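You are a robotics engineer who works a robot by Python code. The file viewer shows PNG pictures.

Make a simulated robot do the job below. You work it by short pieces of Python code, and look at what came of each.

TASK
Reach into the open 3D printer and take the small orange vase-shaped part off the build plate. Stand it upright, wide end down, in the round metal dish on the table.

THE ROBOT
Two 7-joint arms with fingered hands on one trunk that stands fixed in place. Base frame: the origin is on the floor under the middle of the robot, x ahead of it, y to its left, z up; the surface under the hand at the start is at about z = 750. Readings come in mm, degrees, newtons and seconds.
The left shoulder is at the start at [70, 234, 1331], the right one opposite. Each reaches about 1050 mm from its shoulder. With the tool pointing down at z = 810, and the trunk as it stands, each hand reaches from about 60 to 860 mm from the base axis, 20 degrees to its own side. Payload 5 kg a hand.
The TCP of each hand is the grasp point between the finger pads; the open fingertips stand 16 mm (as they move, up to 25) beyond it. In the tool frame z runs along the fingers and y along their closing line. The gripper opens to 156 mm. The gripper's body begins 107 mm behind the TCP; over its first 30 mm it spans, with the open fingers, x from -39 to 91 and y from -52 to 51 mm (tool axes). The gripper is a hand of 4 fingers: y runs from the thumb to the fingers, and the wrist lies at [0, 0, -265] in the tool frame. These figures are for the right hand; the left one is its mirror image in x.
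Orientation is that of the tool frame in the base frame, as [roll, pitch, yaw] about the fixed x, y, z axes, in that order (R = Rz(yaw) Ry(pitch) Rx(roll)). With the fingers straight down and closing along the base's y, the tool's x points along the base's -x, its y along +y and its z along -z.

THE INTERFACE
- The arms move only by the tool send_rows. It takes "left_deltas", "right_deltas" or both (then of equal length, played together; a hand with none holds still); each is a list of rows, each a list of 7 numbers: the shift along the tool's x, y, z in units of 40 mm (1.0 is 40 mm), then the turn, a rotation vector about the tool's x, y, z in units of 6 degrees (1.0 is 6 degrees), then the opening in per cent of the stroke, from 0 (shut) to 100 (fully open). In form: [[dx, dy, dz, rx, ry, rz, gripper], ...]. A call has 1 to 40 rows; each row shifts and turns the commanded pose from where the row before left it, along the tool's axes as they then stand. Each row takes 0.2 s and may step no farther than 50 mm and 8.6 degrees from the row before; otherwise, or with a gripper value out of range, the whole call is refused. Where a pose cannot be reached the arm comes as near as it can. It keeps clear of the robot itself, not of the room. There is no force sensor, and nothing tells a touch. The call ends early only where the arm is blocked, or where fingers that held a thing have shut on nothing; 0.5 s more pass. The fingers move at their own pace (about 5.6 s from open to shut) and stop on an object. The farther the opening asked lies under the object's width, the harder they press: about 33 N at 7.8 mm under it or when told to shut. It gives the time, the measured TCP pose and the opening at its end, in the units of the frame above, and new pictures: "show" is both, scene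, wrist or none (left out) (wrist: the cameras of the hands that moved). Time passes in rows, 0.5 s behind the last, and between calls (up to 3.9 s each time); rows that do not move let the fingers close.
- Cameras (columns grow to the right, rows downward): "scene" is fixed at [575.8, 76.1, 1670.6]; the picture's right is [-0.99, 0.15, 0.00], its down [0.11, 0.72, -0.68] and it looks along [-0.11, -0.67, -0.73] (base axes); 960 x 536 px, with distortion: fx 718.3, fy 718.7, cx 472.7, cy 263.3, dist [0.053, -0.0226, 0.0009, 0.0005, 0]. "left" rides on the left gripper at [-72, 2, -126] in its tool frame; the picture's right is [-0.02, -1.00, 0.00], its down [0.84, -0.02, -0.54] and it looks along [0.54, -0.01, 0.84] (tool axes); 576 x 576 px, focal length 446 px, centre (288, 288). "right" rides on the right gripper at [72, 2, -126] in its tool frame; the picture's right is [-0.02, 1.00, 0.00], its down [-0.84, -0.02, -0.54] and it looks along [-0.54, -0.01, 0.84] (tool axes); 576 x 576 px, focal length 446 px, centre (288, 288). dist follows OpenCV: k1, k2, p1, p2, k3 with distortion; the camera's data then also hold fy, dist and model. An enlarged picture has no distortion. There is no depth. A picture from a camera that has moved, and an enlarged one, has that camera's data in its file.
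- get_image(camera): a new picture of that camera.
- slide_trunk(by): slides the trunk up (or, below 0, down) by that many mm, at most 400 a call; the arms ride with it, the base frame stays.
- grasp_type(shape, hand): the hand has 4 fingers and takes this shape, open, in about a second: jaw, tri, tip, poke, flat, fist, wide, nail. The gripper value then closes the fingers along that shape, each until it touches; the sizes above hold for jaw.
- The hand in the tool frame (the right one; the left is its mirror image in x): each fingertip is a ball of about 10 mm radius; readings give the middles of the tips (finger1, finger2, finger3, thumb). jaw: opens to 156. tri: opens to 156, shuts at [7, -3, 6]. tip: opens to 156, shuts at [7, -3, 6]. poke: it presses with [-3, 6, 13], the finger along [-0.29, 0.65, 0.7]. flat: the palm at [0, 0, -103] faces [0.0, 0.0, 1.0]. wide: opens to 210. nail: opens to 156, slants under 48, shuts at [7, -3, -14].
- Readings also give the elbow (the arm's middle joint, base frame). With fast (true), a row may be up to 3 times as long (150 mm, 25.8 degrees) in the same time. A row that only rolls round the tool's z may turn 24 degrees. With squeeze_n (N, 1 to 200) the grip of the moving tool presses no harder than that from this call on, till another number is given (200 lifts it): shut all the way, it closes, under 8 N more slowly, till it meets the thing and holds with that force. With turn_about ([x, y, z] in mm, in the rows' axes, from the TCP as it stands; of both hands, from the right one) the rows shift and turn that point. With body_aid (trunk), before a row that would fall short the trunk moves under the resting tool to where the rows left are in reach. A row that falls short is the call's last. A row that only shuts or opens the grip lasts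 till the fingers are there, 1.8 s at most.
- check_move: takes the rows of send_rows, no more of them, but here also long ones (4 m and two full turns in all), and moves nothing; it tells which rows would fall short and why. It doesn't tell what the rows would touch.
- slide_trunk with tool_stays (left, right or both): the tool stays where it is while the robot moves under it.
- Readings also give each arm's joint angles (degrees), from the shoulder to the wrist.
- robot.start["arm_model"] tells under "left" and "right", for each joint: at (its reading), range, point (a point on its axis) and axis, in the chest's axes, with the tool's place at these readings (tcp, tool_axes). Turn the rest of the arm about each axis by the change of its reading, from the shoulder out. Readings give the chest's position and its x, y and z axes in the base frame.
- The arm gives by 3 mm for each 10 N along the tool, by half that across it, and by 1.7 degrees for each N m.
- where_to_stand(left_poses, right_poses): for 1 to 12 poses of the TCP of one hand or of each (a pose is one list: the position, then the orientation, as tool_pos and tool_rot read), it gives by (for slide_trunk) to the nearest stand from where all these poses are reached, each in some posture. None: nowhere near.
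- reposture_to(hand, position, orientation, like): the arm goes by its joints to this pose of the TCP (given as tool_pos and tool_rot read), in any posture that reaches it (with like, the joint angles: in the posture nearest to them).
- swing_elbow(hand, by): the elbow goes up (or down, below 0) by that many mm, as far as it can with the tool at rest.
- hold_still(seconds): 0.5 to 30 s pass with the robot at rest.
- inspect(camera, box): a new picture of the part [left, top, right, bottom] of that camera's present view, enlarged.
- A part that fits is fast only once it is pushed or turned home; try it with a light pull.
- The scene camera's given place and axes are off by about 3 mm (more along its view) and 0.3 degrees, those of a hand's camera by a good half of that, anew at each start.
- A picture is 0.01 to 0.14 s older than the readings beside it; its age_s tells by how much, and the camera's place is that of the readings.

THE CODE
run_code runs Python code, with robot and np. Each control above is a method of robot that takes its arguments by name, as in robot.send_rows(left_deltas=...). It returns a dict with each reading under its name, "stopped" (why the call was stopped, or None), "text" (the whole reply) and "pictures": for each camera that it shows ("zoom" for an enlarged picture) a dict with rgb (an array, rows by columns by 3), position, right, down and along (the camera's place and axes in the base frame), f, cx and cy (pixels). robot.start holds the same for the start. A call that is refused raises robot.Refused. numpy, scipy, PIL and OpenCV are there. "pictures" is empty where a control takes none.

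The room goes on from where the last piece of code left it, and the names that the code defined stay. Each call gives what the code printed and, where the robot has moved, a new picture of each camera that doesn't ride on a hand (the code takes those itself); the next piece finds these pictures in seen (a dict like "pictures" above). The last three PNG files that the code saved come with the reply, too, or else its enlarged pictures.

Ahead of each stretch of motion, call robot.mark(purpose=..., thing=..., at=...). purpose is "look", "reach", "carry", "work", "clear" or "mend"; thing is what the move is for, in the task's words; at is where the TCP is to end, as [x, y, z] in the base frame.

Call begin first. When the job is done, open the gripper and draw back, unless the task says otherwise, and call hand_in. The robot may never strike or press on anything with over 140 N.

Request:
begin()

```text
The code runs in /workdir/runs/start0.
time: 0.0
left_tool_pos: [611.6, -82.0, 1169.3]
left_tool_rot: [180.0, 0.0, 179.9]
left_opening: 155.7
left_shape: jaw
left_fingertips: [[-21.6, 88.1, 5.9], [21.4, 88.1, 5.5], [21.6, -87.8, 6.0], [-21.3, -88.2, 6.3]]
left_joint angles: [86.5, 12.4, -70.7, 71.4, -99.5, 106.4, -32.9]
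left_elbow: [418.2, 279.2, 1320.5]
right_tool_pos: [403.1, -625.7, 1115.5]
right_tool_rot: [180.0, -0.1, -179.9]
right_opening: 156.1
right_shape: jaw
right_fingertips: [[22.1, 86.7, 5.9], [-22.0, 86.8, 5.8], [-22.5, -87.4, 5.7], [22.2, -87.0, 6.0]]
right_joint angles: [8.0, 139.5, -48.3, 101.7, -38.9, 57.9, 59.9]
right_elbow: [57.5, -478.4, 1582.5]
trunk travel left (down, up): [-716.0, 224.0]
chest position: [0.4, 1.0, 1330.9]
chest axes: [[1.0, 0.0002, -0.0001], [-0.0002, 1.0, 0.0002], [0.0001, -0.0002, 1.0]]
at 0 s; pictures: scene
```

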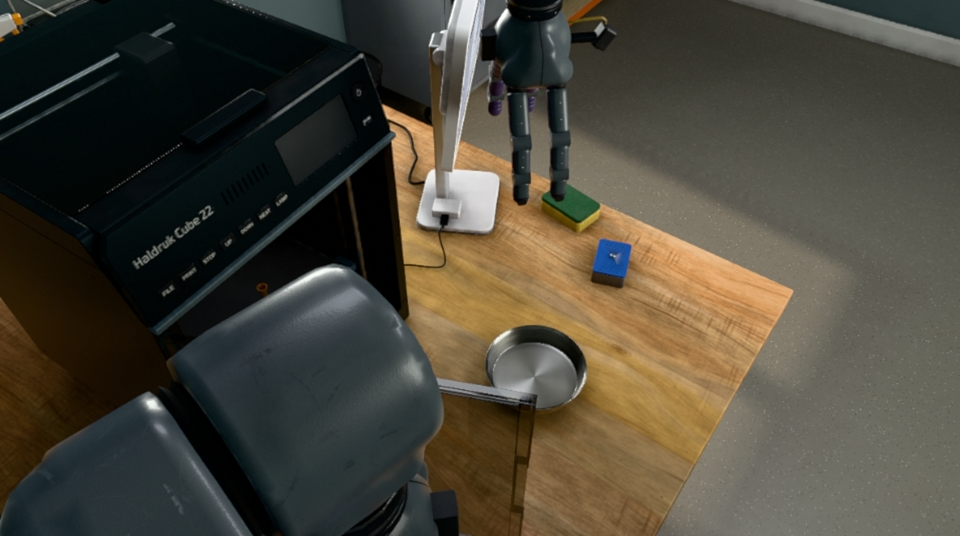

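```python
from PIL import Image
import json
print(robot.start.keys())
print(robot.start['arm_model'])
def save(p,name):
    Image.fromarray(p['rgb']).save(name)
def meta(p): return {k:(np.round(v,4).tolist() if isinstance(v,(list,np.ndarray)) else v) for k,v in p.items() if k!='rgb'}
P={}
for c in ['scene','left','right']:
    r=robot.get_image(camera=c)
    P[c]=r['pictures'][c]
    save(P[c],c+'0.png'); print(c,meta(P[c]))
```

```text
dict_keys(['stopped', 'text', 'time', 'left_tool_pos', 'left_tool_rot', 'left_opening', 'left_shape', 'left_fingertips', 'left_joint angles', 'left_elbow', 'right_tool_pos', 'right_tool_rot', 'right_opening', 'right_shape', 'right_fingertips', 'right_joint angles', 'right_elbow', 'trunk travel left (down, up)', 'chest position', 'chest axes', 'pictures', 'arm_model'])
{'left': {'at': [86.49, 12.41, -70.66, 71.42, -99.48, 106.42, -32.92], 'range': [[-66.0, 170.0], [-23.0, 147.0], [-147.0, 147.0], [2.0, 144.0], [-164.0, 164.0], [-115.0, 115.0], [-172.0, 172.0]], 'point': [[69.8, 157.3, 0.1], [69.8, 233.9, 0.0], [172.6, 256.6, -6.3], [419.7, 279.2, -10.5], [518.2, 186.6, 22.6], [611.1, -81.6, 103.9], [611.1, -81.6, 48.9]], 'axis': [[0.0, -1.0, 0.0002], [0.061, 0.0002, 0.9981], [-0.9748, -0.2148, 0.0596], [0.0135, -0.3237, -0.946], [-0.5215, 0.805, -0.2829], [0.8393, 0.5437, -0.0001], [-0.0001, 0.0003, 1.0]], 'slides': [False, False, False, False, False, False, False], 'tcp': [611.2, -81.7, -160.7], 'tool_axes': [[-1.0, -0.0004, -0.0001], [-0.0004, 1.0, -0.0003], [0.0001, -0.0003, -1.0]]}, 'right': {'at': [8.03, 139.54, -48.27, 101.7, -38.91, 57.91, 59.94], 'range': [[-66.0, 170.0], [-23.0, 147.0], [-147.0, 147.0], [2.0, 144.0], [-164.0, 164.0], [-115.0, 115.0], [-172.0, 172.0]], 'point': [[69.8, -156.7, 0.1], [69.8, -233.3, 0.1], [58.6, -301.6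, 79.6], [56.3, -479.9, 252.3], [156.8, -561.9, 202.1], [401.5, -625.2, 49.5], [401.6, -625.2, -5.5]], 'axis': [[0.0, -1.0, 0.0002], [-0.9902, 0.0, -0.1399], [-0.1065, -0.6487, 0.7535], [0.6785, 0.5065, 0.532], [0.7333, -0.4246, -0.5311], [0.5009, 0.8655, -0.0003], [0.0001, -0.0004, -1.0]], 'slides': [False, False, False, False, False, False, False], 'tcp': [401.6, -625.3, -215.1], 'tool_axes': [[-1.0, -0.0001, -0.0001], [-0.0001, 1.0, -0.0004], [0.0001, -0.0004, -1.0]]}}
scene {'position': [575.8, 76.1, 1670.6], 'right': [-0.9879, 0.155, 0.0], 'down': [0.1136, 0.7243, -0.68], 'along': [-0.1054, -0.6718, -0.7332], 'f': 718.3, 'cx': 472.7, 'cy': 263.3, 'fy': 718.7, 'dist': [0.053, -0.0226, 0.0009, 0.0005, 0.0], 'model': 'radial', 'age_s': 0.046}
left {'position': [682.9, -81.3, 1296.4], 'right': [0.0237, -0.9997, -0.001], 'down': [-0.8382, -0.0205, 0.545], 'along': [-0.5449, -0.012, -0.8384], 'f': 445.8, 'cx': 288.0, 'cy': 288.0, 'age_s': 0.038}
right {'position': [328.4, -623.8, 1240.0], 'right': [0.0236, 0.9997, 0.0004], 'down': [0.8383, -0.02, 0.5449], 'along': [0.5447, -0.0125, -0.8386], 'f': 445.8, 'cx': 288.0, 'cy': 288.0, 'age_s': 0.03}
at 0 s; pictures: scene0.png, left0.png, right0.png
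```

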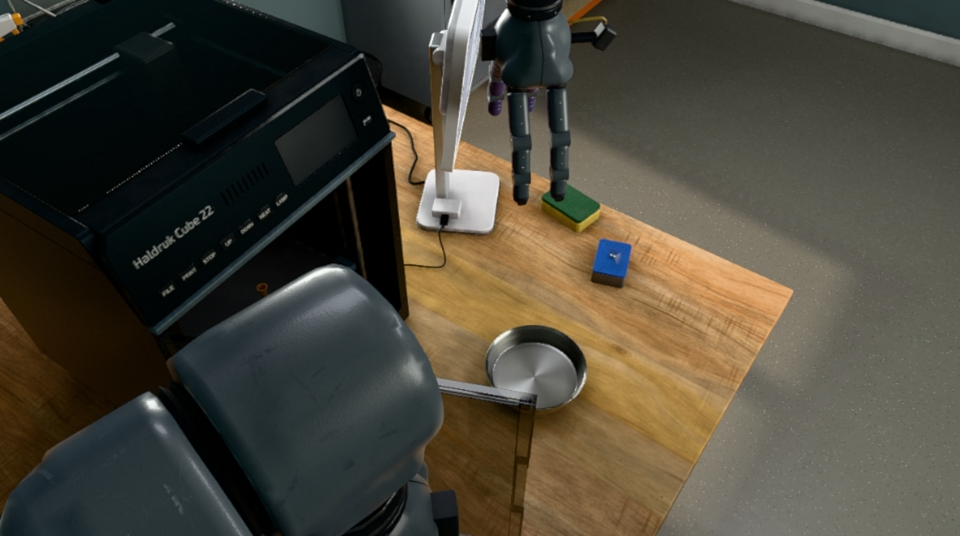

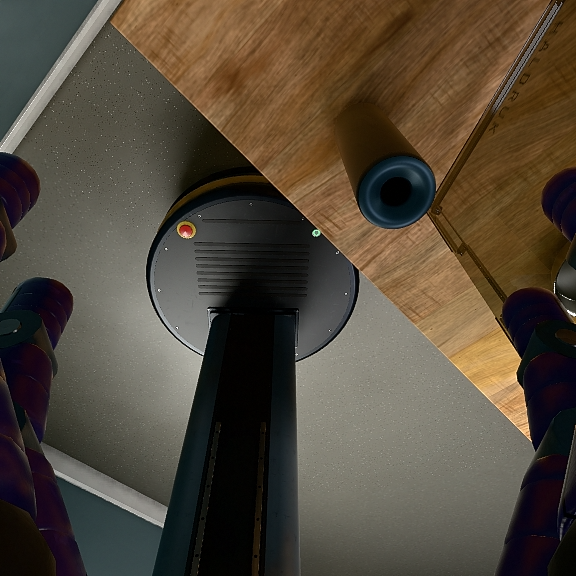

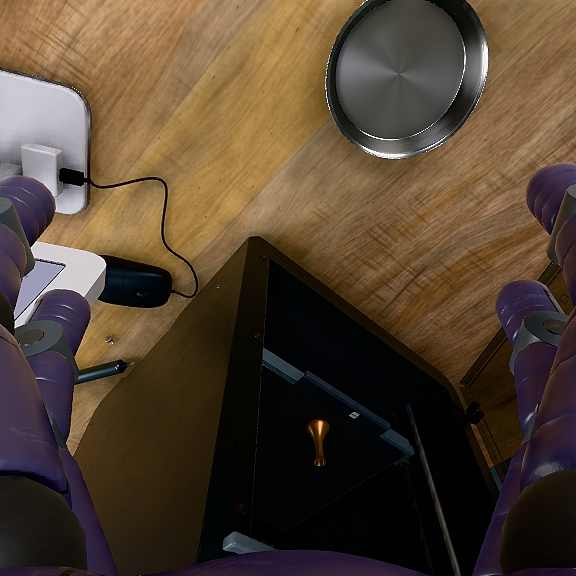

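```python
Z={}
def zoom(cam,box,name,gamma=1.0):
    r=robot.inspect(camera=cam,box=box); p=r['pictures']['zoom']; Z[name]=p
    im=(255*(p['rgb']/255.)**gamma).astype(np.uint8)
    Image.fromarray(im).save(name+'.png'); print(name,p['rgb'].shape,meta(p)); return p
zoom('right',[270,395,366,491],'rz1',0.6)
zoom('right',[190,220,546,576],'rz2',0.5)
zoom('scene',[130,130,430,380],'sz1',0.5)
```

```text
rz1 (576, 576, 3) {'position': [328.4, -623.8, 1240.0], 'right': [0.0236, 0.9997, 0.0004], 'down': [0.8383, -0.02, 0.5449], 'along': [0.5447, -0.0125, -0.8386], 'f': 2674.5, 'cx': 108.0, 'cy': -642.0, 'age_s': 0.03}
rz2 (576, 576, 3) {'position': [328.4, -623.8, 1240.0], 'right': [0.0236, 0.9997, 0.0004], 'down': [0.8383, -0.02, 0.5449], 'along': [0.5447, -0.0125, -0.8386], 'f': 721.2, 'cx': 158.6, 'cy': 110.0, 'age_s': 0.03}
sz1 (538, 960, 3) {'position': [575.8, 76.1, 1670.6], 'right': [-0.9879, 0.155, 0.0], 'down': [0.1136, 0.7243, -0.68], 'along': [-0.1054, -0.6718, -0.7332], 'f': 1548.3, 'cx': 891.6, 'cy': 286.7, 'age_s': 0.046}
at 0 s; pictures: rz1.png, rz2.png, sz1.png
```

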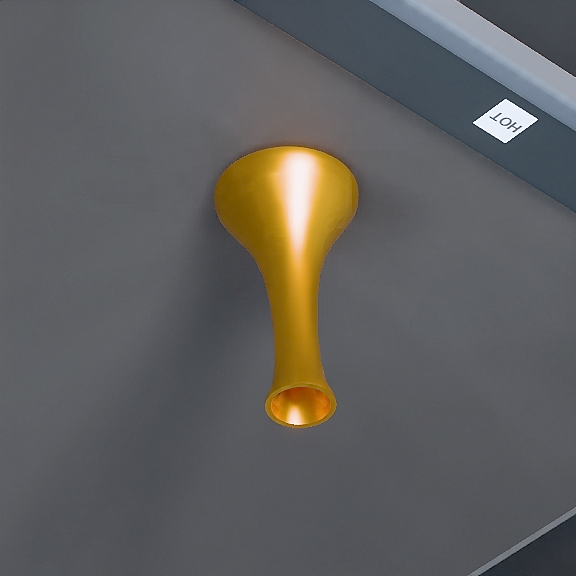

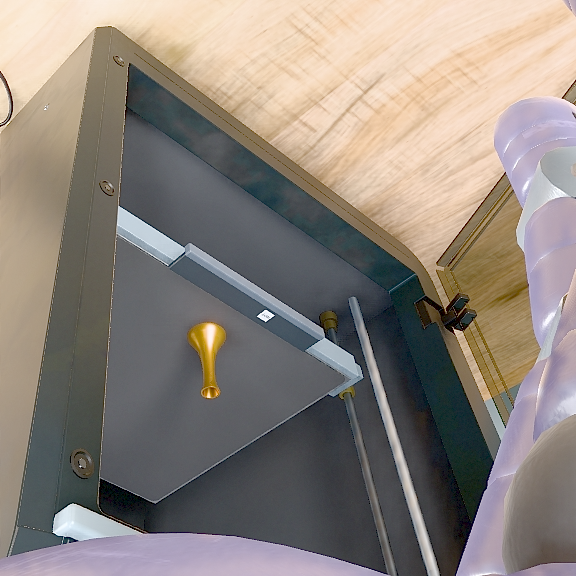

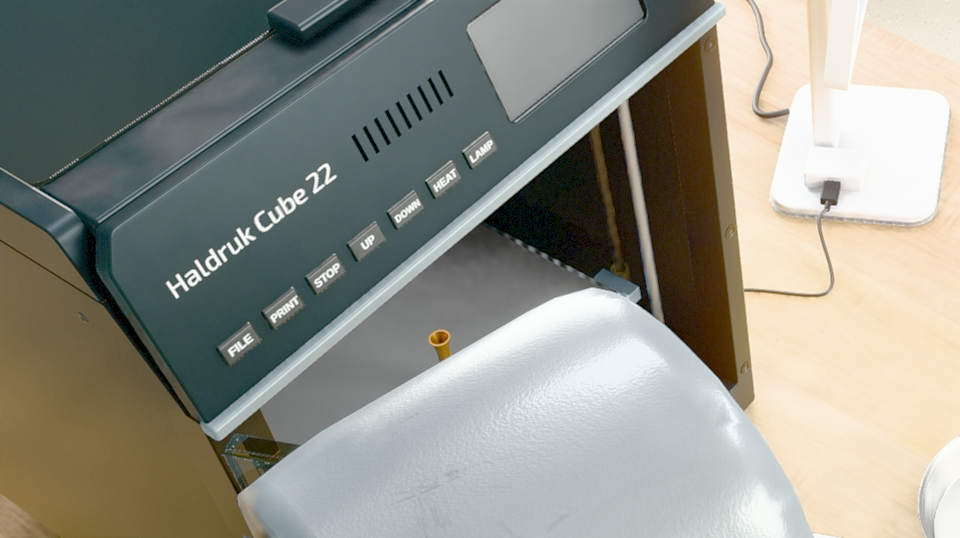

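```python
import cv2
np.set_printoptions(precision=1,suppress=True)
def ray(p,u,v):
    fx=p['f']; fy=p.get('fy',fx)
    if 'dist' in p and p['dist'] is not None:
        K=np.array([[fx,0,p['cx']],[0,fy,p['cy']],[0,0,1.]])
        x,y=cv2.undistortPoints(np.array([[[u,v]]],float),K,np.array(p['dist']))[0,0]
    else: x=(u-p['cx'])/fx; y=(v-p['cy'])/fy
    d=np.array(p['along'])+x*np.array(p['right'])+y*np.array(p['down'])
    return np.array(p['position'],float),d/np.linalg.norm(d)
def proj(p,X):
    X=np.atleast_2d(X).astype(float)-np.array(p['position'])
    c=np.stack([X@np.array(p['right']),X@np.array(p['down']),X@np.array(p['along'])],1)
    fx=p['f']; fy=p.get('fy',fx)
    K=np.array([[fx,0,p['cx']],[0,fy,p['cy']],[0,0,1.]])
    d=np.array(p['dist']) if p.get('dist') is not None else np.zeros(5)
    return cv2.projectPoints(c,np.zeros(3),np.zeros(3),K,d)[0][:,0]
def onz(p,u,v,z):
    o,d=ray(p,u,v); return o+d*(z-o[2])/d[2]
def tri(*obs):
    A=np.zeros((3,3));b=np.zeros(3);rs=[]
    for p,u,v in obs:
        o,d=ray(p,u,v);M=np.eye(3)-np.outer(d,d);A+=M;b+=M@o;rs.append((o,M))
    X=np.linalg.solve(A,b);return X,[round(float(np.linalg.norm(M@(X-o))),1) for o,M in rs]
print('vase top',tri((Z['rz1'],300.5,404.5),(Z['sz1'],440,338.5)))
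print('screw low',tri((Z['rz2'],119,61),(Z['sz1'],745,368)))
print('screw mid',tri((Z['rz2'],108,188),(Z['sz1'],729,232)))
print('screw top',tri((Z['rz2'],82,463),(Z['sz1'],709,45)))
print('dish centre',tri((P['right'],400,74),(P['scene'],535,376)))
for n,(u,v) in dict(c1=(793,290),c2=(657,535),c3=(385,104)).items(): print(n,onz(P['scene'],u,v,750))
for n,(u,v) in dict(front1=(112,27),front2=(400,240),hinge=(438,265)).items(): print(n,onz(Z['rz2'],u,v,750))
zoom('scene',[420,300,660,536],'sz2',0.7)
zoom('right',[300,0,500,200],'rz3',0.7)
zoom('left',[326,0,576,350],'lz1',0.6)
```

```text
vase top (array([ 757.4, -598.7,  933.7]), [0.4, 0.4])
screw low (array([ 569.9, -656.1,  803.5]), [1.0, 1.0])
screw mid (array([ 569.9, -656.2,  942.9]), [0.1, 0.1])
screw top (array([ 569.3, -657. , 1096.7]), [1.3, 1.3])
dish centre (array([ 390.6, -515. ,  761.6]), [2.4, 2.4])
c1 [ -76.7 -624.4  750. ]
c2 [ 283.4 -261.1  750. ]
c3 [  559.7 -1267.7   750. ]
front1 [ 571.2 -664.5  750. ]
front2 [ 794.2 -413.   750. ]
hinge [ 827.  -372.1  750. ]
sz2 (538, 960, 3) {'position': [575.8, 76.1, 1670.6], 'right': [-0.9879, 0.155, 0.0], 'down': [0.1136, 0.7243, -0.68], 'along': [-0.1054, -0.6718, -0.7332], 'f': 1651.8, 'cx': 326.0, 'cy': -84.0, 'age_s': 0.046}
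rz3 (576, 576, 3) {'position': [328.4, -623.8, 1240.0], 'right': [0.0236, 0.9997, 0.0004], 'down': [0.8383, -0.02, 0.5449], 'along': [0.5447, -0.0125, -0.8386], 'f': 1283.8, 'cx': -34.6, 'cy': 829.4, 'age_s': 0.03}
lz1 (576, 576, 3) {'position': [682.9, -81.3, 1296.4], 'right': [0.0237, -0.9997, -0.001], 'down': [-0.8382, -0.0205, 0.545], 'along': [-0.5449, -0.012, -0.8384], 'f': 733.6, 'cx': 102.0, 'cy': 474.0, 'age_s': 0.038}
at 0 s; pictures: sz2.png, rz3.png, lz1.png
```

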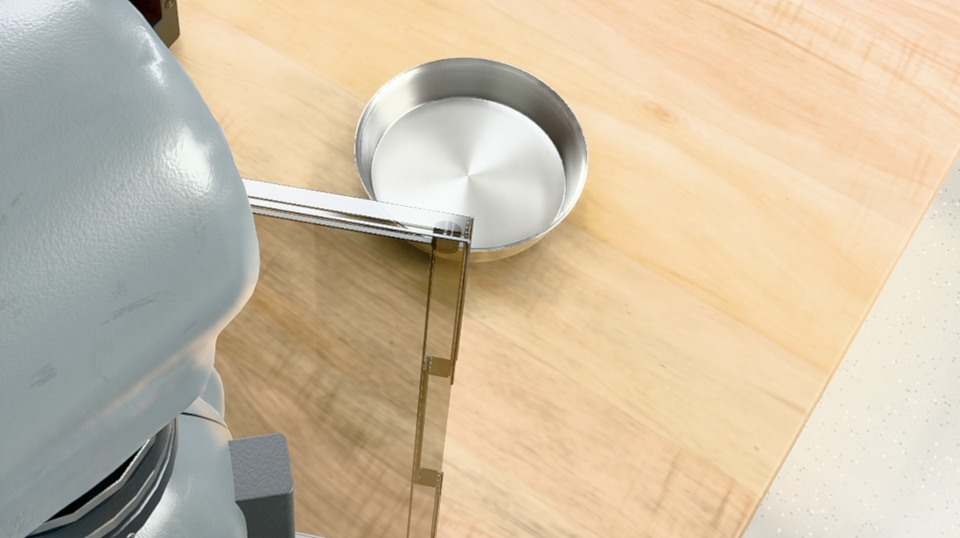

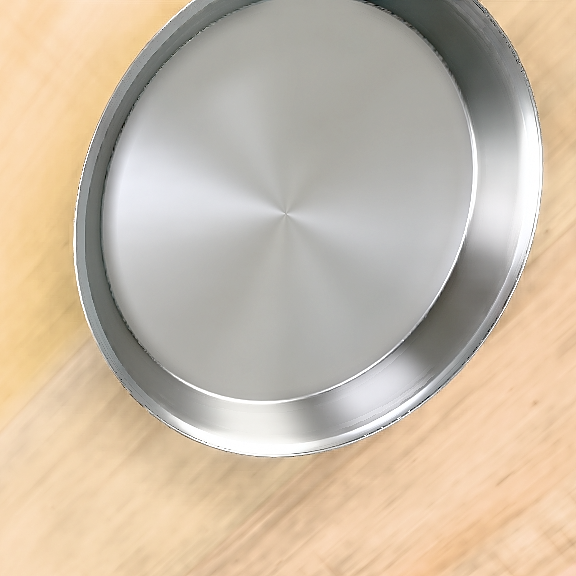

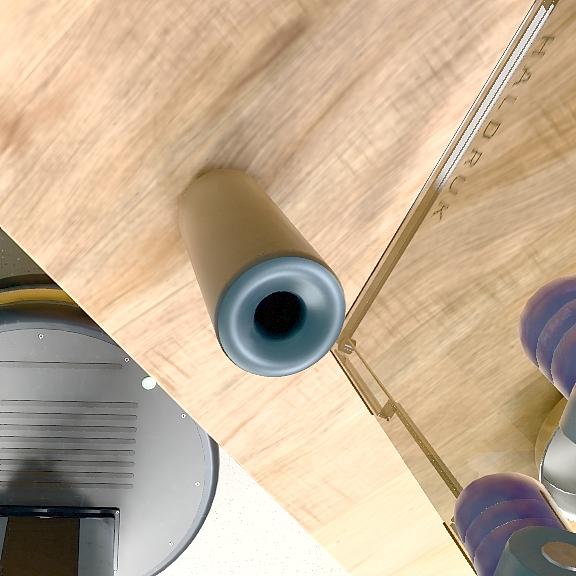

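```python
dc,e=tri((Z['rz3'],286,213),(Z['sz2'],468,176)); print('dish',dc,e)
# dish rim fit
from scipy.optimize import least_squares
rim=[(Z['rz3'],75,250),(Z['rz3'],280,457),(Z['rz3'],542,170),(Z['rz3'],440,390),(Z['rz3'],120,383),(Z['rz3'],120,85),(Z['sz2'],355,148),(Z['sz2'],587,163),(Z['sz2'],465,57),(Z['sz2'],490,252)]
def res(q): return [np.linalg.norm(onz(p,u,v,q[2])[:2]-q[:2])-q[3] for p,u,v in rim]
s=least_squares(res,[390,-515,780,80]); print('rim',s.x,s.fun)
fl=[(Z['rz3'],102,220),(Z['rz3'],270,402),(Z['rz3'],474,170),(Z['rz3'],400,345),(Z['sz2'],372,170),(Z['sz2'],565,183),(Z['sz2'],465,97)]
def res(q): return [np.linalg.norm(onz(p,u,v,q[2])[:2]-q[:2])-q[3] for p,u,v in fl]
s=least_squares(res,[390,-515,760,60]); print('floor',s.x,s.fun)
# door
print('door bottom corner',onz(Z['lz1'],338,345,790),onz(Z['lz1'],540,0,790))
print('door handle lo',tri((Z['lz1'],385,412),(Z['sz2'],430,477)))
print('door top', onz(Z['sz2'],470,220,1120),onz(Z['sz2'],245,185,1120))
print('hinge',onz(Z['rz2'],438,265,790),onz(Z['rz2'],576,78,790))
print('bottle top',onz(Z['lz1'],280,315,900),'bottom',onz(Z['lz1'],222,210,750))
```

```text
dish [ 390.9 -515.2  759.5] [2.3, 2.3]
rim [ 391.  -515.2  788.7   75. ] [-0.   1.6 -2.3  0.3  1.7 -2.  -2.7  1.7  0.5  1.2]
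floor [ 390.3 -515.3  760.4   63.4] [-0.   2.2 -2.3  1.2 -2.   1.6 -0.6]
door bottom corner [ 471.6 -260.1  790. ] [ 687.5 -334.5  790. ]
door handle lo (array([ 471.9, -259.9,  894.5]), [1.1, 1.1])
door top [ 466.4 -260.7 1120. ] [ 550.7 -290.2 1120. ]
hinge [ 786.3 -392.7  790. ] [ 600.3 -328.   790. ]
bottle top [ 534.8 -184.9  900. ] bottom [ 556.5 -170.1  750. ]
at 0 s; pictures: none, as the robot has not moved
```

```python
zoom('scene',[380,0,660,250],'sz3',1.0)
zoom('right',[0,130,220,400],'rz4',0.8)
zoom('scene',[243,272,283,302],'sz4',0.6)
vt=np.array([757.4,-598.7,933.7])
# profile along the vertical axis
for z in range(860,940,5): print(z,proj(Z['rz1'],[vt[0],vt[1],z])[0], 'px/mm',round(Z['rz1']['f']/((np.array([vt[0],vt[1],z])-Z['rz1']['position'])@Z['rz1']['along']),2))
```

```text
sz3 (538, 960, 3) {'position': [575.8, 76.1, 1670.6], 'right': [-0.9879, 0.155, 0.0], 'down': [0.1136, 0.7243, -0.68], 'along': [-0.1054, -0.6718, -0.7332], 'f': 1554.9, 'cx': 378.2, 'cy': 566.2, 'age_s': 0.046}
rz4 (576, 576, 3) {'position': [328.4, -623.8, 1240.0], 'right': [0.0236, 0.9997, 0.0004], 'down': [0.8383, -0.02, 0.5449], 'along': [0.5447, -0.0125, -0.8386], 'f': 950.9, 'cx': 614.4, 'cy': 337.1, 'age_s': 0.03}
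sz4 (538, 960, 3) {'position': [575.8, 76.1, 1670.6], 'right': [-0.9879, 0.155, 0.0], 'down': [0.1136, 0.7243, -0.68], 'along': [-0.1054, -0.6718, -0.7332], 'f': 11361.8, 'cx': 3782.9, 'cy': -103.8, 'age_s': 0.046}
860 [277.9  94.7] px/mm 4.84
865 [279.2 113.7] px/mm 4.88
870 [280.5 132.9] px/mm 4.92
875 [281.9 152.4] px/mm 4.96
880 [283.2 172.3] px/mm 5.0
885 [284.6 192.4] px/mm 5.04
890 [286.1 212.9] px/mm 5.08
895 [287.5 233.7] px/mm 5.12
900 [289.  254.8] px/mm 5.16
905 [290.4 276.3] px/mm 5.2
910 [292.  298.1] px/mm 5.24
915 [293.5 320.3] px/mm 5.29
920 [295.  342.9] px/mm 5.33
925 [296.6 365.9] px/mm 5.38
930 [298.3 389.2] px/mm 5.42
935 [299.9 412.9] px/mm 5.47
at 0 s; pictures: sz3.png, rz4.png, sz4.png
```

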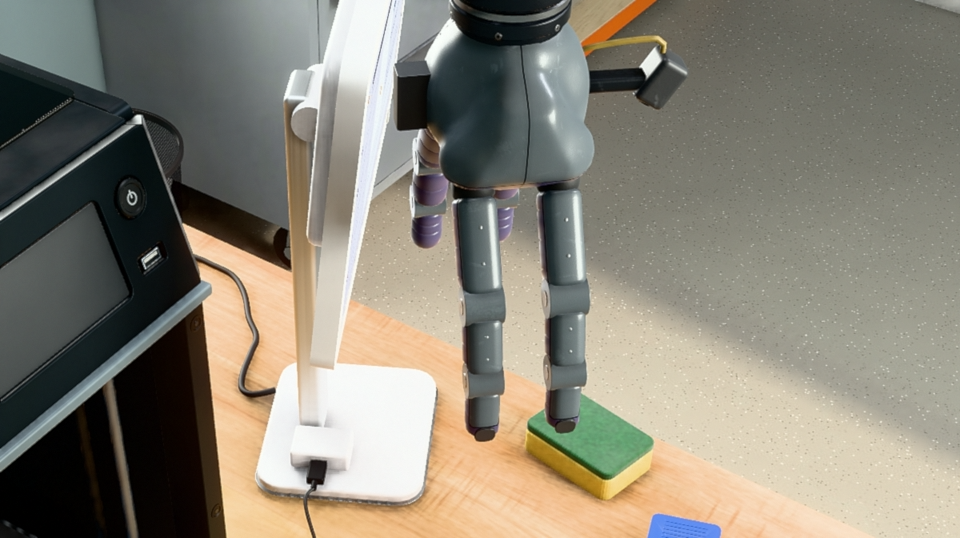

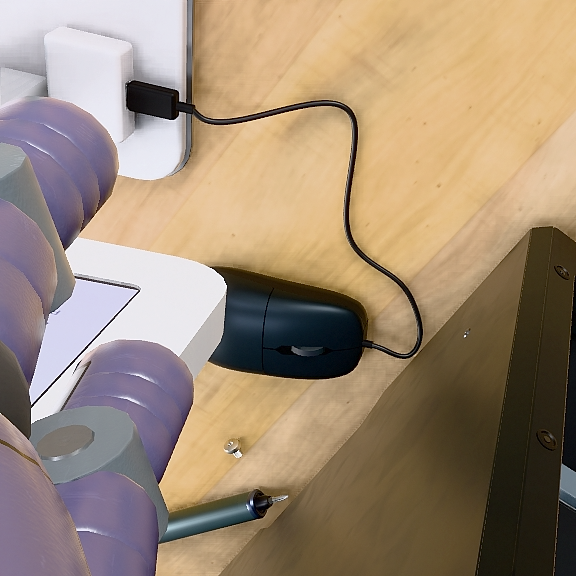

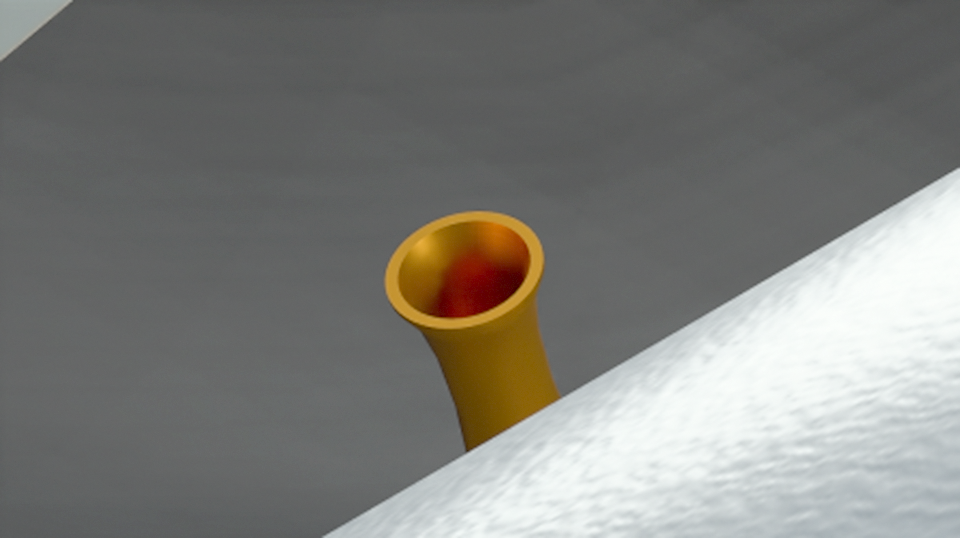

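```python
from scipy.spatial.transform import Rotation as Rot, Slerp
print('lamp head end',tri((Z['sz3'],323,367),(Z['rz4'],222,305)))
print('usb',tri((Z['sz3'],317,470),(Z['rz4'],152,97)))
print('trim end',tri((Z['sz3'],207,290),(Z['rz2'],62,518)))
print('printer foot corner',tri((Z['sz1'],750,404),(Z['rz2'],103,28)))
O=np.array([571,-664,0.]); 
a=onz(Z['rz2'],129,63,800); b=onz(Z['rz2'],415,273,800); print('sill',a,b,np.degrees(np.arctan2(*(b-a)[1::-1])))
a=onz(Z['rz2'],117,233,884); b=onz(Z['rz2'],347,377,884); c=onz(Z['rz2'],157,502,884); print('plate',a,b,c,np.degrees(np.arctan2(*(b-a)[1::-1])))
def Rm(rpy): return Rot.from_euler('xyz',rpy,degrees=True).as_matrix()
def Rtool(head,pitch):
    h=np.radians(head);p=np.radians(pitch)
    z=np.array([np.cos(h)*np.cos(p),np.sin(h)*np.cos(p),-np.sin(p)]); y=np.array([-np.sin(h),np.cos(h),0]); x=np.cross(y,z)
    return np.stack([x,y,z],1)
def rpy(R): return Rot.from_matrix(R).as_euler('xyz',degrees=True)
def rows_from(p0,R0,poses):
    rows=[];p=np.array(p0,float);R=R0
    for q,Rq,g in poses:
        d=R.T@(np.array(q)-p)/40; w=np.degrees(Rot.from_matrix(R.T@Rq).as_rotvec())/6
        rows.append([*map(float,d),*map(float,w),float(g)]); p=np.array(q,float);R=Rq
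    return rows
AM=robot.start['arm_model']['right']
def fk(q,chest=np.array([0.4,1,1330.9])):
    T=np.eye(4);pts=[]
    for i in range(7):
        p=np.array(AM['point'][i]);ax=np.array(AM['axis'][i]);ax=ax/np.linalg.norm(ax)
        pts.append(T[:3,:3]@p+T[:3,3]+chest)
        R=Rot.from_rotvec(ax*np.radians(q[i]-AM['at'][i])).as_matrix()
        Ti=np.eye(4);Ti[:3,:3]=R;Ti[:3,3]=p-R@p;T=T@Ti
    return np.array(pts),T[:3,:3]@np.array(AM['tcp'])+T[:3,3]+chest
p0=np.array(robot.start['right_tool_pos']);R0=Rm(robot.start['right_tool_rot'])
for pitch in (35,40,45):
    Rg=Rtool(-41.5,pitch)
    G=np.array([757.4,-598.7,918])-Rg@np.array([22,0,4])
    nn=np.array([0.749,-0.663,0])
    rows=rows_from(p0,R0,[(G-nn*170+[0,0,30],Rg,30),(G,Rg,30)])
    r=robot.check_move(right_deltas=rows); print(pitch,G,r['text'])
```

```text
lamp head end (array([ 484.7, -754.6,  974.5]), [0.7, 0.7])
usb (array([ 480.7, -857.6,  777.6]), [0.1, 0.1])
trim end (array([ 560.6, -660. , 1119. ]), [0.2, 0.2])
printer foot corner (array([ 570.6, -669.8,  746.6]), [3.2, 3.2])
sill [ 574.6 -650.1  800. ] [ 785.2 -415.6  800. ] 48.070469783666375
plate [ 656.1 -658.9  884. ] [ 809.9 -488.9  884. ] [ 984.9 -640.6  884. ] 47.857969797848426
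35 [ 764.4 -604.9  938.3] every row is in reach
right fingertips at the last pose, as now bent (base frame): [[815.0, -535.0, 917.0], [834.0, -552.0, 953.0], [719.0, -682.0, 953.0], [700.0, -665.0, 917.0]]
40 [ 765.7 -606.   937.4] every row is in reach
right fingertips at the last pose, as now bent (base frame): [[815.0, -535.0, 917.0], [836.0, -554.0, 951.0], [721.0, -684.0, 951.0], [700.0, -665.0, 917.0]]
45 [ 766.9 -607.1  936.4] every row is in reach
right fingertips at the last pose, as now bent (base frame): [[815.0, -535.0, 917.0], [838.0, -556.0, 948.0], [723.0, -686.0, 948.0], [700.0, -665.0, 917.0]]
at 0 s; pictures: scene
```

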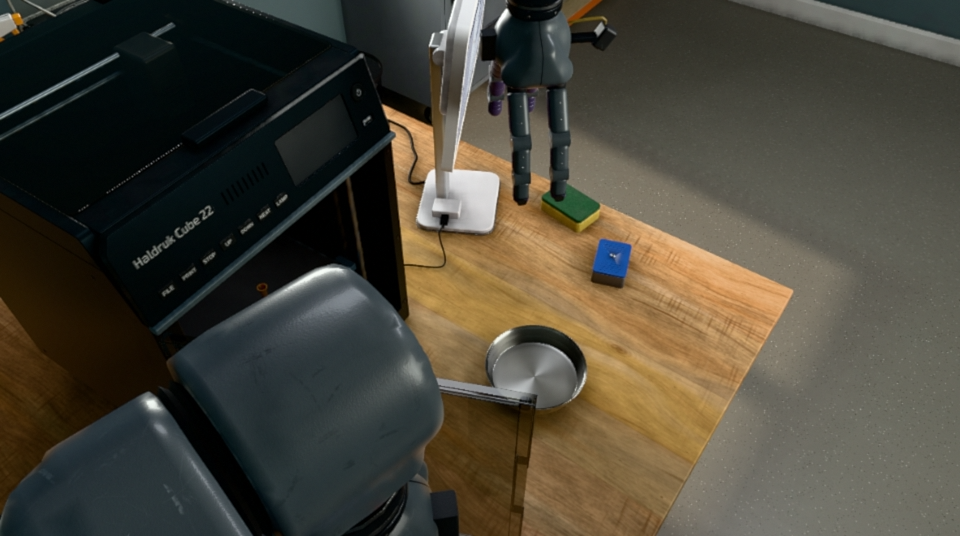

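```python
def ony(p,u,v,y):
    o,d=ray(p,u,v); return o+d*(y-o[1])/d[1]
for uv in [(688,72),(660,107),(637,95),(662,42),(395,65),(397,128)]:
    print(uv,R0.T@(ony(Z['sz3'],*uv,-624)-p0))
print('tips proj',proj(Z['sz3'],[p0+R0@np.array(t) for t in robot.start['right_fingertips']]))
def ease(t): return 0.5-0.5*np.cos(np.pi*t)
def bez(pts,s):
    pts=[np.array(p,float) for p in pts]
    while len(pts)>1: pts=[a*(1-s)+b*s for a,b in zip(pts[:-1],pts[1:])]
    return pts[0]
def path(pts,Ra,Rb,n,g):
    sl=Slerp([0,1],Rot.from_matrix([Ra,Rb]))
    ss=np.linspace(0,1,400); X=np.array([bez(pts,s) for s in ss]); L=np.r_[0,np.cumsum(np.linalg.norm(np.diff(X,axis=0),axis=1))]
    out=[]
    for i in range(1,n+1):
        e=ease(i/n); out.append((bez(pts,np.interp(e*L[-1],L,ss)),sl(e).as_matrix(),g))
    return out
nn=np.array([np.cos(np.radians(-42)),np.sin(np.radians(-42)),0]); uu=np.array([-nn[1],nn[0],0])
def boxd(X,lo,hi): return np.linalg.norm(np.maximum(0,np.maximum(np.array(lo)-X,X-np.array(hi))))
def segd(X,a,b):
    a=np.array(a,float);b=np.array(b,float);t=np.clip((X-a)@(b-a)/((b-a)@(b-a)),0,1);return np.linalg.norm(X-a-t*(b-a))
def clear(p,R,op):
    h=op/2+10
    S=[([sx*22,sy*h,z],13) for sx in(-1,1) for sy in(-1,1) for z in(6,-25)]+[([sx*22,sy*max(h,60),-65],16) for sx in(-1,1) for sy in(-1,1)]+[([0,0,-140],58),([0,0,-200],45),([0,0,-265],72),([80,0,-135],24),([-50,0,-150],25)]
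    out={}
    for c,r in S:
        X=p+R@np.array(c,float); Y=np.array([(X-O)@uu,(X-O)@nn,X[2]])
        d=dict(postR=boxd(Y,[-5,0,750],[15,400,1220]),postL=boxd(Y,[325,0,750],[350,400,1220]),top=boxd(Y,[-5,-14,1108],[350,400,1230]),plate=boxd(Y,[40,38,865],[300,300,884]),
          lamp=segd(X,[485,-755,975],[485,-850,1250])-35,door=np.hypot(segd(np.r_[X[:2],0],[790,-393,0],[466,-262,0]),max(0,X[2]-1125))-15,table=X[2]-755)
        for k in d: out[k]=min(out.get(k,1e9),round(d[k]-r))
    return out
Rg=Rtool(-30,32); hd=np.array([np.cos(np.radians(-30)),np.sin(np.radians(-30)),0])
PIN=np.array([22,0,3.])
G=np.array([757.4,-598.7,917])-Rg@PIN
pre=G-hd*75+[0,0,14]
poses=path([p0,p0+[40,110,-40],pre-hd*150+[0,0,15],pre],R0,Rg,20,26)
for i,(q,R,g) in enumerate(poses): print(q,clear(q,R,max(40,156-28*0.2*i)))
print('G',G,clear(G,Rg,40),clear(G+[0,0,15],Rg,10))
rows=rows_from(p0,R0,poses)
D=np.array([391,-515,793])-Rg@PIN
print(robot.check_move(right_deltas=rows_from(p0,R0,poses+[(G,Rg,26),(G-hd*130+[0,0,15],Rg,26),(D+[0,0,60],Rg,26),(D,Rg,26)]))['text'])
```

```text
(688, 72) [  99.5    1.9 -139.4]
(660, 107) [  87.1    1.9 -120.3]
(637, 95) [  73.6    1.8 -128.6]
(662, 42) [  83.1    1.8 -157.5]
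(395, 65) [ -54.1    1.6 -156.9]
(397, 128) [ -52.9    1.6 -121.4]
tips proj [[557.1 407.5]
 [477.6 416.1]
 [420.3 229.5]
 [491.6 223.5]]
[ 403.9 -623.6 1114.7] {'postR': 106, 'postL': 364, 'top': 90, 'plate': 293, 'lamp': 55, 'door': 241, 'table': 340}
[ 406.4 -617.3 1112.3] {'postR': 108, 'postL': 361, 'top': 92, 'plate': 289, 'lamp': 61, 'door': 236, 'table': 337}
[ 410.9 -607.5 1107.9] {'postR': 111, 'postL': 355, 'top': 95, 'plate': 283, 'lamp': 68, 'door': 228, 'table': 332}
[ 418.  -594.7 1101.3] {'postR': 116, 'postL': 344, 'top': 100, 'plate': 274, 'lamp': 77, 'door': 216, 'table': 323}
[ 428.1 -580.3 1092.2] {'postR': 110, 'postL': 330, 'top': 100, 'plate': 263, 'lamp': 87, 'door': 201, 'table': 312}
[ 441.6 -565.3 1080.5] {'postR': 101, 'postL': 312, 'top': 92, 'plate': 248, 'lamp': 97, 'door': 184, 'table': 299}
[ 458.6 -551.3 1066.6] {'postR': 92, 'postL': 291, 'top': 86, 'plate': 232, 'lamp': 107, 'door': 167, 'table': 283}
[ 478.9 -539.4 1051.1] {'postR': 84, 'postL': 267, 'top': 83, 'plate': 213, 'lamp': 115, 'door': 151, 'table': 266}
[ 502.  -530.4 1034.6] {'postR': 76, 'postL': 242, 'top': 82, 'plate': 193, 'lamp': 123, 'door': 136, 'table': 248}
[ 527.1 -524.8 1018.2] {'postR': 66, 'postL': 216, 'top': 81, 'plate': 172, 'lamp': 128, 'door': 124, 'table': 230}
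[ 553.3 -522.7 1002.8] {'postR': 58, 'postL': 189, 'top': 77, 'plate': 152, 'lamp': 135, 'door': 115, 'table': 214}
[ 579.7 -524.   989. ] {'postR': 56, 'postL': 165, 'top': 73, 'plate': 132, 'lamp': 143, 'door': 106, 'table': 199}
[ 605.1 -528.1  977.5] {'postR': 58, 'postL': 144, 'top': 71, 'plate': 110, 'lamp': 153, 'door': 100, 'table': 187}
[ 628.8 -534.2  968.3] {'postR': 63, 'postL': 128, 'top': 71, 'plate': 88, 'lamp': 153, 'door': 91, 'table': 178}
[ 649.8 -541.5  961.6] {'postR': 59, 'postL': 117, 'top': 65, 'plate': 69, 'lamp': 155, 'door': 84, 'table': 171}
[ 667.6 -548.9  956.9] {'postR': 58, 'postL': 112, 'top': 55, 'plate': 53, 'lamp': 157, 'door': 80, 'table': 167}
[ 681.8 -555.7  954. ] {'postR': 58, 'postL': 111, 'top': 48, 'plate': 42, 'lamp': 159, 'door': 78, 'table': 164}
[ 692.1 -561.1  952.3] {'postR': 59, 'postL': 107, 'top': 43, 'plate': 36, 'lamp': 160, 'door': 76, 'table': 162}
[ 698.3 -564.6  951.5] {'postR': 59, 'postL': 103, 'top': 40, 'plate': 34, 'lamp': 162, 'door': 76, 'table': 162}
[ 700.3 -565.8  951.2] {'postR': 59, 'postL': 102, 'top': 39, 'plate': 33, 'lamp': 162, 'door': 76, 'table': 161}
G [ 765.3 -603.3  937.2] {'postR': 72, 'postL': 84, 'top': 24, 'plate': 18, 'lamp': 184, 'door': 86, 'table': 147} {'postR': 72, 'postL': 84, 'top': 9, 'plate': 33, 'lamp': 183, 'door': 86, 'table': 162}
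right hand would fall short: row 23, 24 (row 23: joint 5, 7 at its end (1 is at the shoulder); short by 257.0 mm and 1.0 degrees; another posture of the arm reaches the last pose; with body_aid the robot looks for a place from which the rows are in reach)
right fingertips at the last pose, as now bent (base frame): [[436.0, -441.0, 791.0], [456.0, -453.0, 828.0], [369.0, -603.0, 828.0], [349.0, -591.0, 791.0]]
at 0 s; pictures: scene
```

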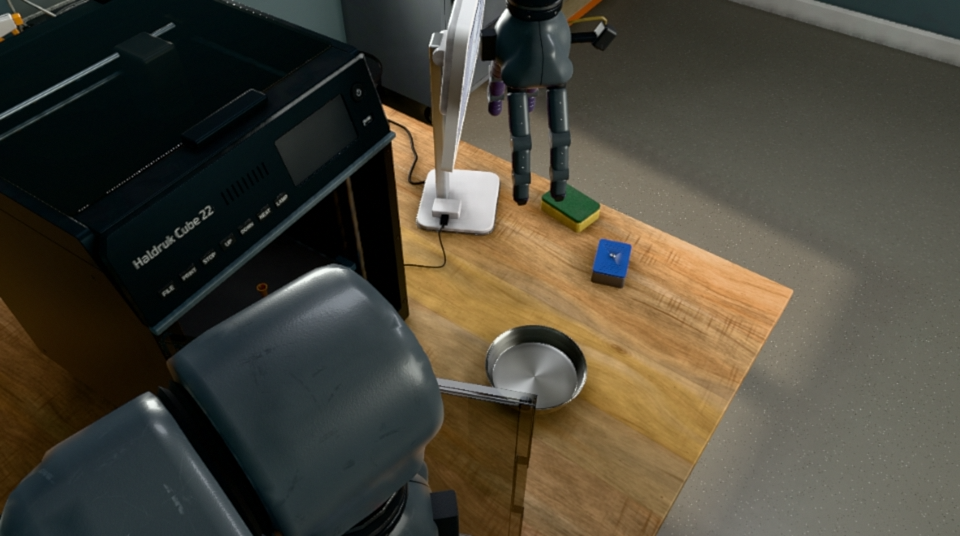

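```python
def plan(h1,pitch,h2):
    Rg=Rtool(h1,pitch); Rd=Rtool(h2,pitch); hd=np.array([np.cos(np.radians(h1)),np.sin(np.radians(h1)),0])
    G=np.array([757.4,-598.7,917])-Rg@PIN; pre=G-hd*75+[0,0,14]; D=np.array([391,-515,793])-Rd@PIN
    a=path([p0,p0+[40,110,-40],pre-hd*150+[0,0,15],pre],R0,Rg,14,26)
    L=G+[0,0,15]
    b=path([L,L-hd*220,D+[30,0,170],D+[0,0,30]],Rg,Rd,18,26)
    return a+[(G,Rg,26),(L,Rg,26)]+b+[(D,Rd,26),(D-Rd[:,2]*60+[0,0,30],Rd,26)]
for h1 in (-25,-32,-40):
  for pitch in (28,):
    for h2 in (10,-10,-30,-50,-70):
        t=robot.check_move(right_deltas=rows_from(p0,R0,plan(h1,pitch,h2)))['text'].split('\n')[0]
        print(h1,pitch,h2,t[:210])
```

```text
-25 28 10 every row is in reach
-25 28 -10 every row is in reach
-25 28 -30 every row is in reach
-25 28 -50 every row is in reach
-25 28 -70 right hand would fall short: row 31, 32, 33, 34, 35, 36 (row 31: joint 1 at its end (1 is at the shoulder); short by 10.0 mm and 1.0 degrees; another posture of the arm reaches the last pose; with body_aid the 
-32 28 10 right hand would fall short: row 12, 13, 14, 15, 20, 21 (row 12: joint 5 at its end (1 is at the shoulder); short by 9.0 mm and 2.0 degrees; another posture of the arm reaches the last pose; with body_aid the r
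-32 28 -10 right hand would fall short: row 12, 13, 14, 15, 20, 21, 22, 23 (row 12: joint 5 at its end (1 is at the shoulder); short by 9.0 mm and 2.0 degrees; another posture of the arm reaches the last pose; with body_a
-32 28 -30 right hand would fall short: row 12, 13, 14, 15, 19, 20, 21, 22, 23, 24, 25, 26, 27, 28, 29, 30, 31, 32, 33, 34, 35, 36 (row 12: joint 5 at its end (1 is at the shoulder); short by 9.0 mm and 2.0 degrees; anoth
-32 28 -50 right hand would fall short: row 12, 13, 14, 15, 19, 20, 21, 22, 23, 24, 25, 26, 27, 28, 29, 30, 31, 32, 33, 34, 35, 36 (row 12: joint 5 at its end (1 is at the shoulder); short by 9.0 mm and 2.0 degrees; anoth
-32 28 -70 right hand would fall short: row 12, 13, 14, 15, 19, 20, 21, 22, 23, 24, 25, 26, 27, 28, 29, 30, 31, 32, 33, 34, 35, 36 (row 12: joint 5 at its end (1 is at the shoulder); short by 9.0 mm and 2.0 degrees; anoth
-40 28 10 right hand would fall short: row 12, 13, 14, 15, 16, 17, 18, 19, 20, 21, 22, 23, 24 (row 12: joint 5, 7 at its end (1 is at the shoulder); short by 10.0 mm and 3.0 degrees; another posture of the arm reaches th
-40 28 -10 right hand would fall short: row 12, 13, 14, 15, 16, 17, 18, 19, 20, 21, 22, 23, 24, 25, 26, 27 (row 12: joint 5, 7 at its end (1 is at the shoulder); short by 10.0 mm and 3.0 degrees; another posture of the ar
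-40 28 -30 right hand would fall short: row 12, 13, 14, 15, 16, 17, 18, 19, 20, 21, 22, 23, 24, 25, 26, 27, 28, 29, 30, 31, 32, 33, 34, 35, 36 (row 12: joint 5, 7 at its end (1 is at the shoulder); short by 10.0 mm and 3.
-40 28 -50 right hand would fall short: row 12, 13, 14, 15, 16, 17, 18, 19, 20, 21, 22, 23, 24, 25, 26, 27, 28, 29, 30, 31, 32, 33, 34, 35, 36 (row 12: joint 5, 7 at its end (1 is at the shoulder); short by 10.0 mm and 3.
-40 28 -70 right hand would fall short: row 12, 13, 14, 15, 16, 17, 18, 19, 20, 21, 22, 23, 24, 25, 26, 27, 28, 29, 30, 31, 32, 33, 34, 35, 36 (row 12: joint 5, 7 at its end (1 is at the shoulder); short by 10.0 mm and 3.
at 0 s; pictures: scene
```

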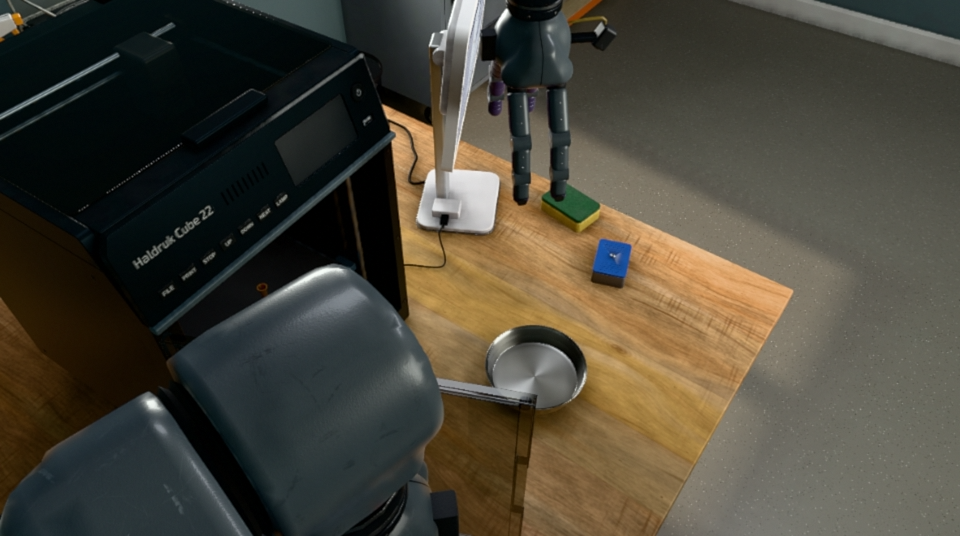

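```python
def fkT(q,chest=np.array([0.4,1,1330.9])):
    T=np.eye(4);pts=[];axs=[]
    for i in range(7):
        p=np.array(AM['point'][i]);ax=np.array(AM['axis'][i]);ax=ax/np.linalg.norm(ax)
        pts.append(T[:3,:3]@p+T[:3,3]+chest);axs.append(T[:3,:3]@ax)
        R=Rot.from_rotvec(ax*np.radians(q[i]-AM['at'][i])).as_matrix()
        Ti=np.eye(4);Ti[:3,:3]=R;Ti[:3,3]=p-R@p;T=T@Ti
    return np.array(pts),np.array(axs),T[:3,:3]@np.array(AM['tcp'])+T[:3,3]+chest,T[:3,:3]@np.array(AM['tool_axes']).T
def ik(q,p,R):
    q=np.array(q,float)
    for _ in range(60):
        pts,axs,t,Rt=fkT(q)
        e=np.r_[(p-t)/300,Rot.from_matrix(R@Rt.T).as_rotvec()]
        if np.linalg.norm(e)<1e-4:break
        J=np.r_[np.cross(axs,t-pts).T/300,axs.T]
        dq=J.T@np.linalg.solve(J@J.T+1e-4*np.eye(6),e)
        q+=np.degrees(dq*min(1,0.1/np.abs(dq).max()))
    return q
for cfg in [(-25,28,-25),(-32,28,-30),(-20,28,-20)]:
    q=robot.start['right_joint angles'];print(cfg)
    for i,(p,R,g) in enumerate(plan(*cfg)):
        q=ik(q,p,R)
        if i%2==0: print(i,q,fkT(q)[0][3])
    pl=plan(*cfg); print(clear(*pl[14][:2],40),clear(*pl[15][:2],10))
```

```text
(-25, 28, -25)
0 [  8.2 139.6 -48.2 102.3 -39.   56.9  60.5] [  56.1 -478.8 1583.3]
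2 [ 10.2 140.8 -49.  109.2 -40.1  47.6  66.1] [  46.1 -473.6 1587.5]
4 [  6.9 140.8 -47.5 116.9 -43.5  28.9  77.2] [  61.4 -473.1 1588.9]
6 [-11.5 143.1 -39.8 118.4 -45.4   1.9  92.6] [ 148.3 -460.  1589.2]
8 [-34.4 149.5 -31.8 113.9 -32.9 -23.9  98.3] [ 259.4 -425.7 1557.7]
10 [-48.1 149.7 -25.5 106.3 -21.9 -37.6  97.8] [ 310.4 -421.8 1507. ]
12 [-54.8 149.  -21.7 100.6 -17.  -43.1  97.7] [ 328.9 -423.5 1476.3]
14 [-64.3 147.7 -15.7  83.3 -17.4 -34.7 100.5] [ 347.4 -427.3 1429.5]
16 [-61.4 147.9 -16.8  85.5 -17.5 -34.5 100. ] [ 342.3 -427.  1443.5]
18 [-59.  148.2 -18.6  91.  -17.1 -37.9  99.1] [ 337.7 -426.1 1455.5]
20 [-55.  148.6 -21.6 100.3 -16.9 -43.9  97.7] [ 328.2 -425.7 1474.6]
22 [-50.7 148.5 -25.8 111.2 -18.1 -51.6  96.4] [ 315.  -428.  1493.4]
24 [-47.8 147.7 -31.1 121.4 -21.2 -60.3  95.9] [ 302.4 -434.3 1503.9]
26 [-48.9 145.4 -36.1 128.1 -25.6 -69.9  95.9] [ 297.3 -447.7 1494.1]
28 [-56.2 140.2 -36.5 128.3 -29.  -78.5  95.2] [ 298.7 -472.4 1452.5]
30 [-65.4 134.6 -31.6 124.  -30.1 -82.6  93.6] [ 295.2 -494.5 1403.5]
32 [-71.1 132.  -27.4 120.7 -30.3 -83.6  92.7] [ 291.5 -503.6 1376.1]
34 [-78.9 129.7 -20.6 115.6 -29.8 -83.7  91.7] [ 287.7 -510.1 1342.3]
{'postR': 67, 'postL': 90, 'top': 31, 'plate': 19, 'lamp': 168, 'door': 104, 'table': 148} {'postR': 67, 'postL': 90, 'top': 16, 'plate': 34, 'lamp': 173, 'door': 104, 'table': 163}
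(-32, 28, -30)
0 [  8.1 139.6 -48.2 102.3 -39.   56.9  60.6] [  56.3 -478.6 1583.5]
2 [  9.7 141.2 -48.7 109.5 -40.2  47.2  67.2] [  48.1 -471.6 1589.6]
4 [  4.9 142.6 -46.  117.7 -43.6  27.8  80.8] [  70.3 -464.3 1597.1]
6 [-16.6 150.2 -37.3 120.1 -43.1  -1.   99.8] [ 179.7 -424.2 1606.3]
8 [-39.8 161.7 -31.2 116.2 -25.3 -26.3 107.1] [ 302.  -358.8 1565.3]
10 [-53.  164.7 -27.7 108.6 -10.4 -38.4 107.9] [ 355.4 -339.4 1509.2]
12 [-59.3 165.  -26.  102.9  -3.3 -43.  108. ] [ 373.9 -337.1 1477.2]
14 [-67.1 161.3 -23.9  85.6  -3.7 -34.7 109. ] [ 384.7 -357.2 1431.2]
16 [-64.6 161.7 -24.6  87.8  -4.2 -34.6 108.8] [ 380.5 -355.5 1445.5]
18 [-62.6 162.8 -25.2  93.2  -3.9 -37.9 108.6] [ 378.4 -349.4 1457.2]
20 [-59.4 164.4 -26.2 102.7  -3.8 -44.  108.3] [ 373.3 -340.7 1475.9]
22 [-56.2 165.5 -27.8 113.9  -4.7 -52.  108.3] [ 365.9 -335.  1494.2]
24 [-54.6 165.3 -30.3 124.5  -7.2 -61.6 108.9] [ 360.3 -337.4 1502.5]
26 [-57.2 163.1 -33.5 131.5 -10.8 -72.2 110. ] [ 363.4 -351.6 1487.2]
28 [-65.5 158.8 -34.  131.9 -12.8 -82.  110.8] [ 373.6 -376.5 1439.3]
30 [-74.5 154.9 -30.8 127.8 -12.3 -87.1 110.7] [ 377.7 -396.3 1387.2]
32 [-79.4 153.3 -28.1 124.6 -11.5 -88.6 110.4] [ 377.4 -403.8 1359.1]
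34 [-85.2 152.  -24.1 119.6  -9.8 -88.8 109.8] [ 375.8 -408.9 1326.4]
{'postR': 73, 'postL': 83, 'top': 31, 'plate': 19, 'lamp': 185, 'door': 77, 'table': 148} {'postR': 73, 'postL': 83, 'top': 16, 'plate': 34, 'lamp': 183, 'door': 77, 'table': 163}
(-20, 28, -20)
0 [  8.2 139.5 -48.3 102.3 -39.   57.   60.4] [  56.  -478.9 1583.1]
2 [ 10.5 140.5 -49.2 109.  -40.1  47.9  65.4] [  44.8 -475.  1586. ]
4 [  8.2 139.5 -48.5 116.2 -43.4  29.8  74.7] [  55.8 -479.2 1582.8]
6 [ -7.1 138.1 -42.1 116.8 -46.6   4.7  87. ] [ 124.7 -483.4 1573.1]
8 [-29.1 140.  -32.7 111.7 -38.6 -20.1  91.8] [ 219.9 -471.5 1543.1]
10 [-43.4 137.9 -24.  103.8 -30.7 -33.9  90.3] [ 265.1 -477.8 1493.2]
12 [-51.1 136.4 -18.2  98.1 -27.7 -39.6  90.1] [ 282.5 -482.  1462.1]
14 [-63.3 137.   -8.1  80.9 -28.4 -31.9  94.4] [ 311.5 -475.5 1416.1]
16 [-60.  136.8  -9.7  83.2 -28.3 -31.6  93.6] [ 305.2 -476.6 1429.4]
18 [-56.8 136.5 -12.5  88.6 -27.7 -34.7  92. ] [ 297.  -479.5 1440.9]
20 [-51.4 135.7 -17.7  97.7 -27.6 -40.2  89.6] [ 280.8 -484.8 1459.4]
22 [-45.  134.9 -25.  108.4 -29.2 -47.2  87.7] [ 259.8 -490.8 1478.7]
24 [-39.9 134.5 -33.5 118.4 -32.8 -55.1  87.1] [ 241.  -495.5 1492.7]
26 [-39.2 133.1 -40.9 125.  -37.6 -63.8  87.2] [ 231.3 -503.5 1489.3]
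28 [-44.6 127.4 -42.5 125.2 -41.9 -71.3  85.6] [ 224.9 -525.  1453.4]
30 [-51.9 119.3 -38.  120.7 -44.8 -73.6  82.5] [ 207.9 -548.5 1406.1]
32 [-56.5 114.1 -33.4 117.2 -46.6 -73.1  80.2] [ 191.5 -560.4 1378.4]
34 [-64.  105.7 -23.6 111.7 -49.7 -69.9  76.1] [ 157.8 -574.1 1340.2]
{'postR': 58, 'postL': 95, 'top': 31, 'plate': 19, 'lamp': 149, 'door': 113, 'table': 148} {'postR': 58, 'postL': 95, 'top': 16, 'plate': 34, 'lamp': 154, 'door': 113, 'table': 163}
at 0 s; pictures: none, as the robot has not moved
```

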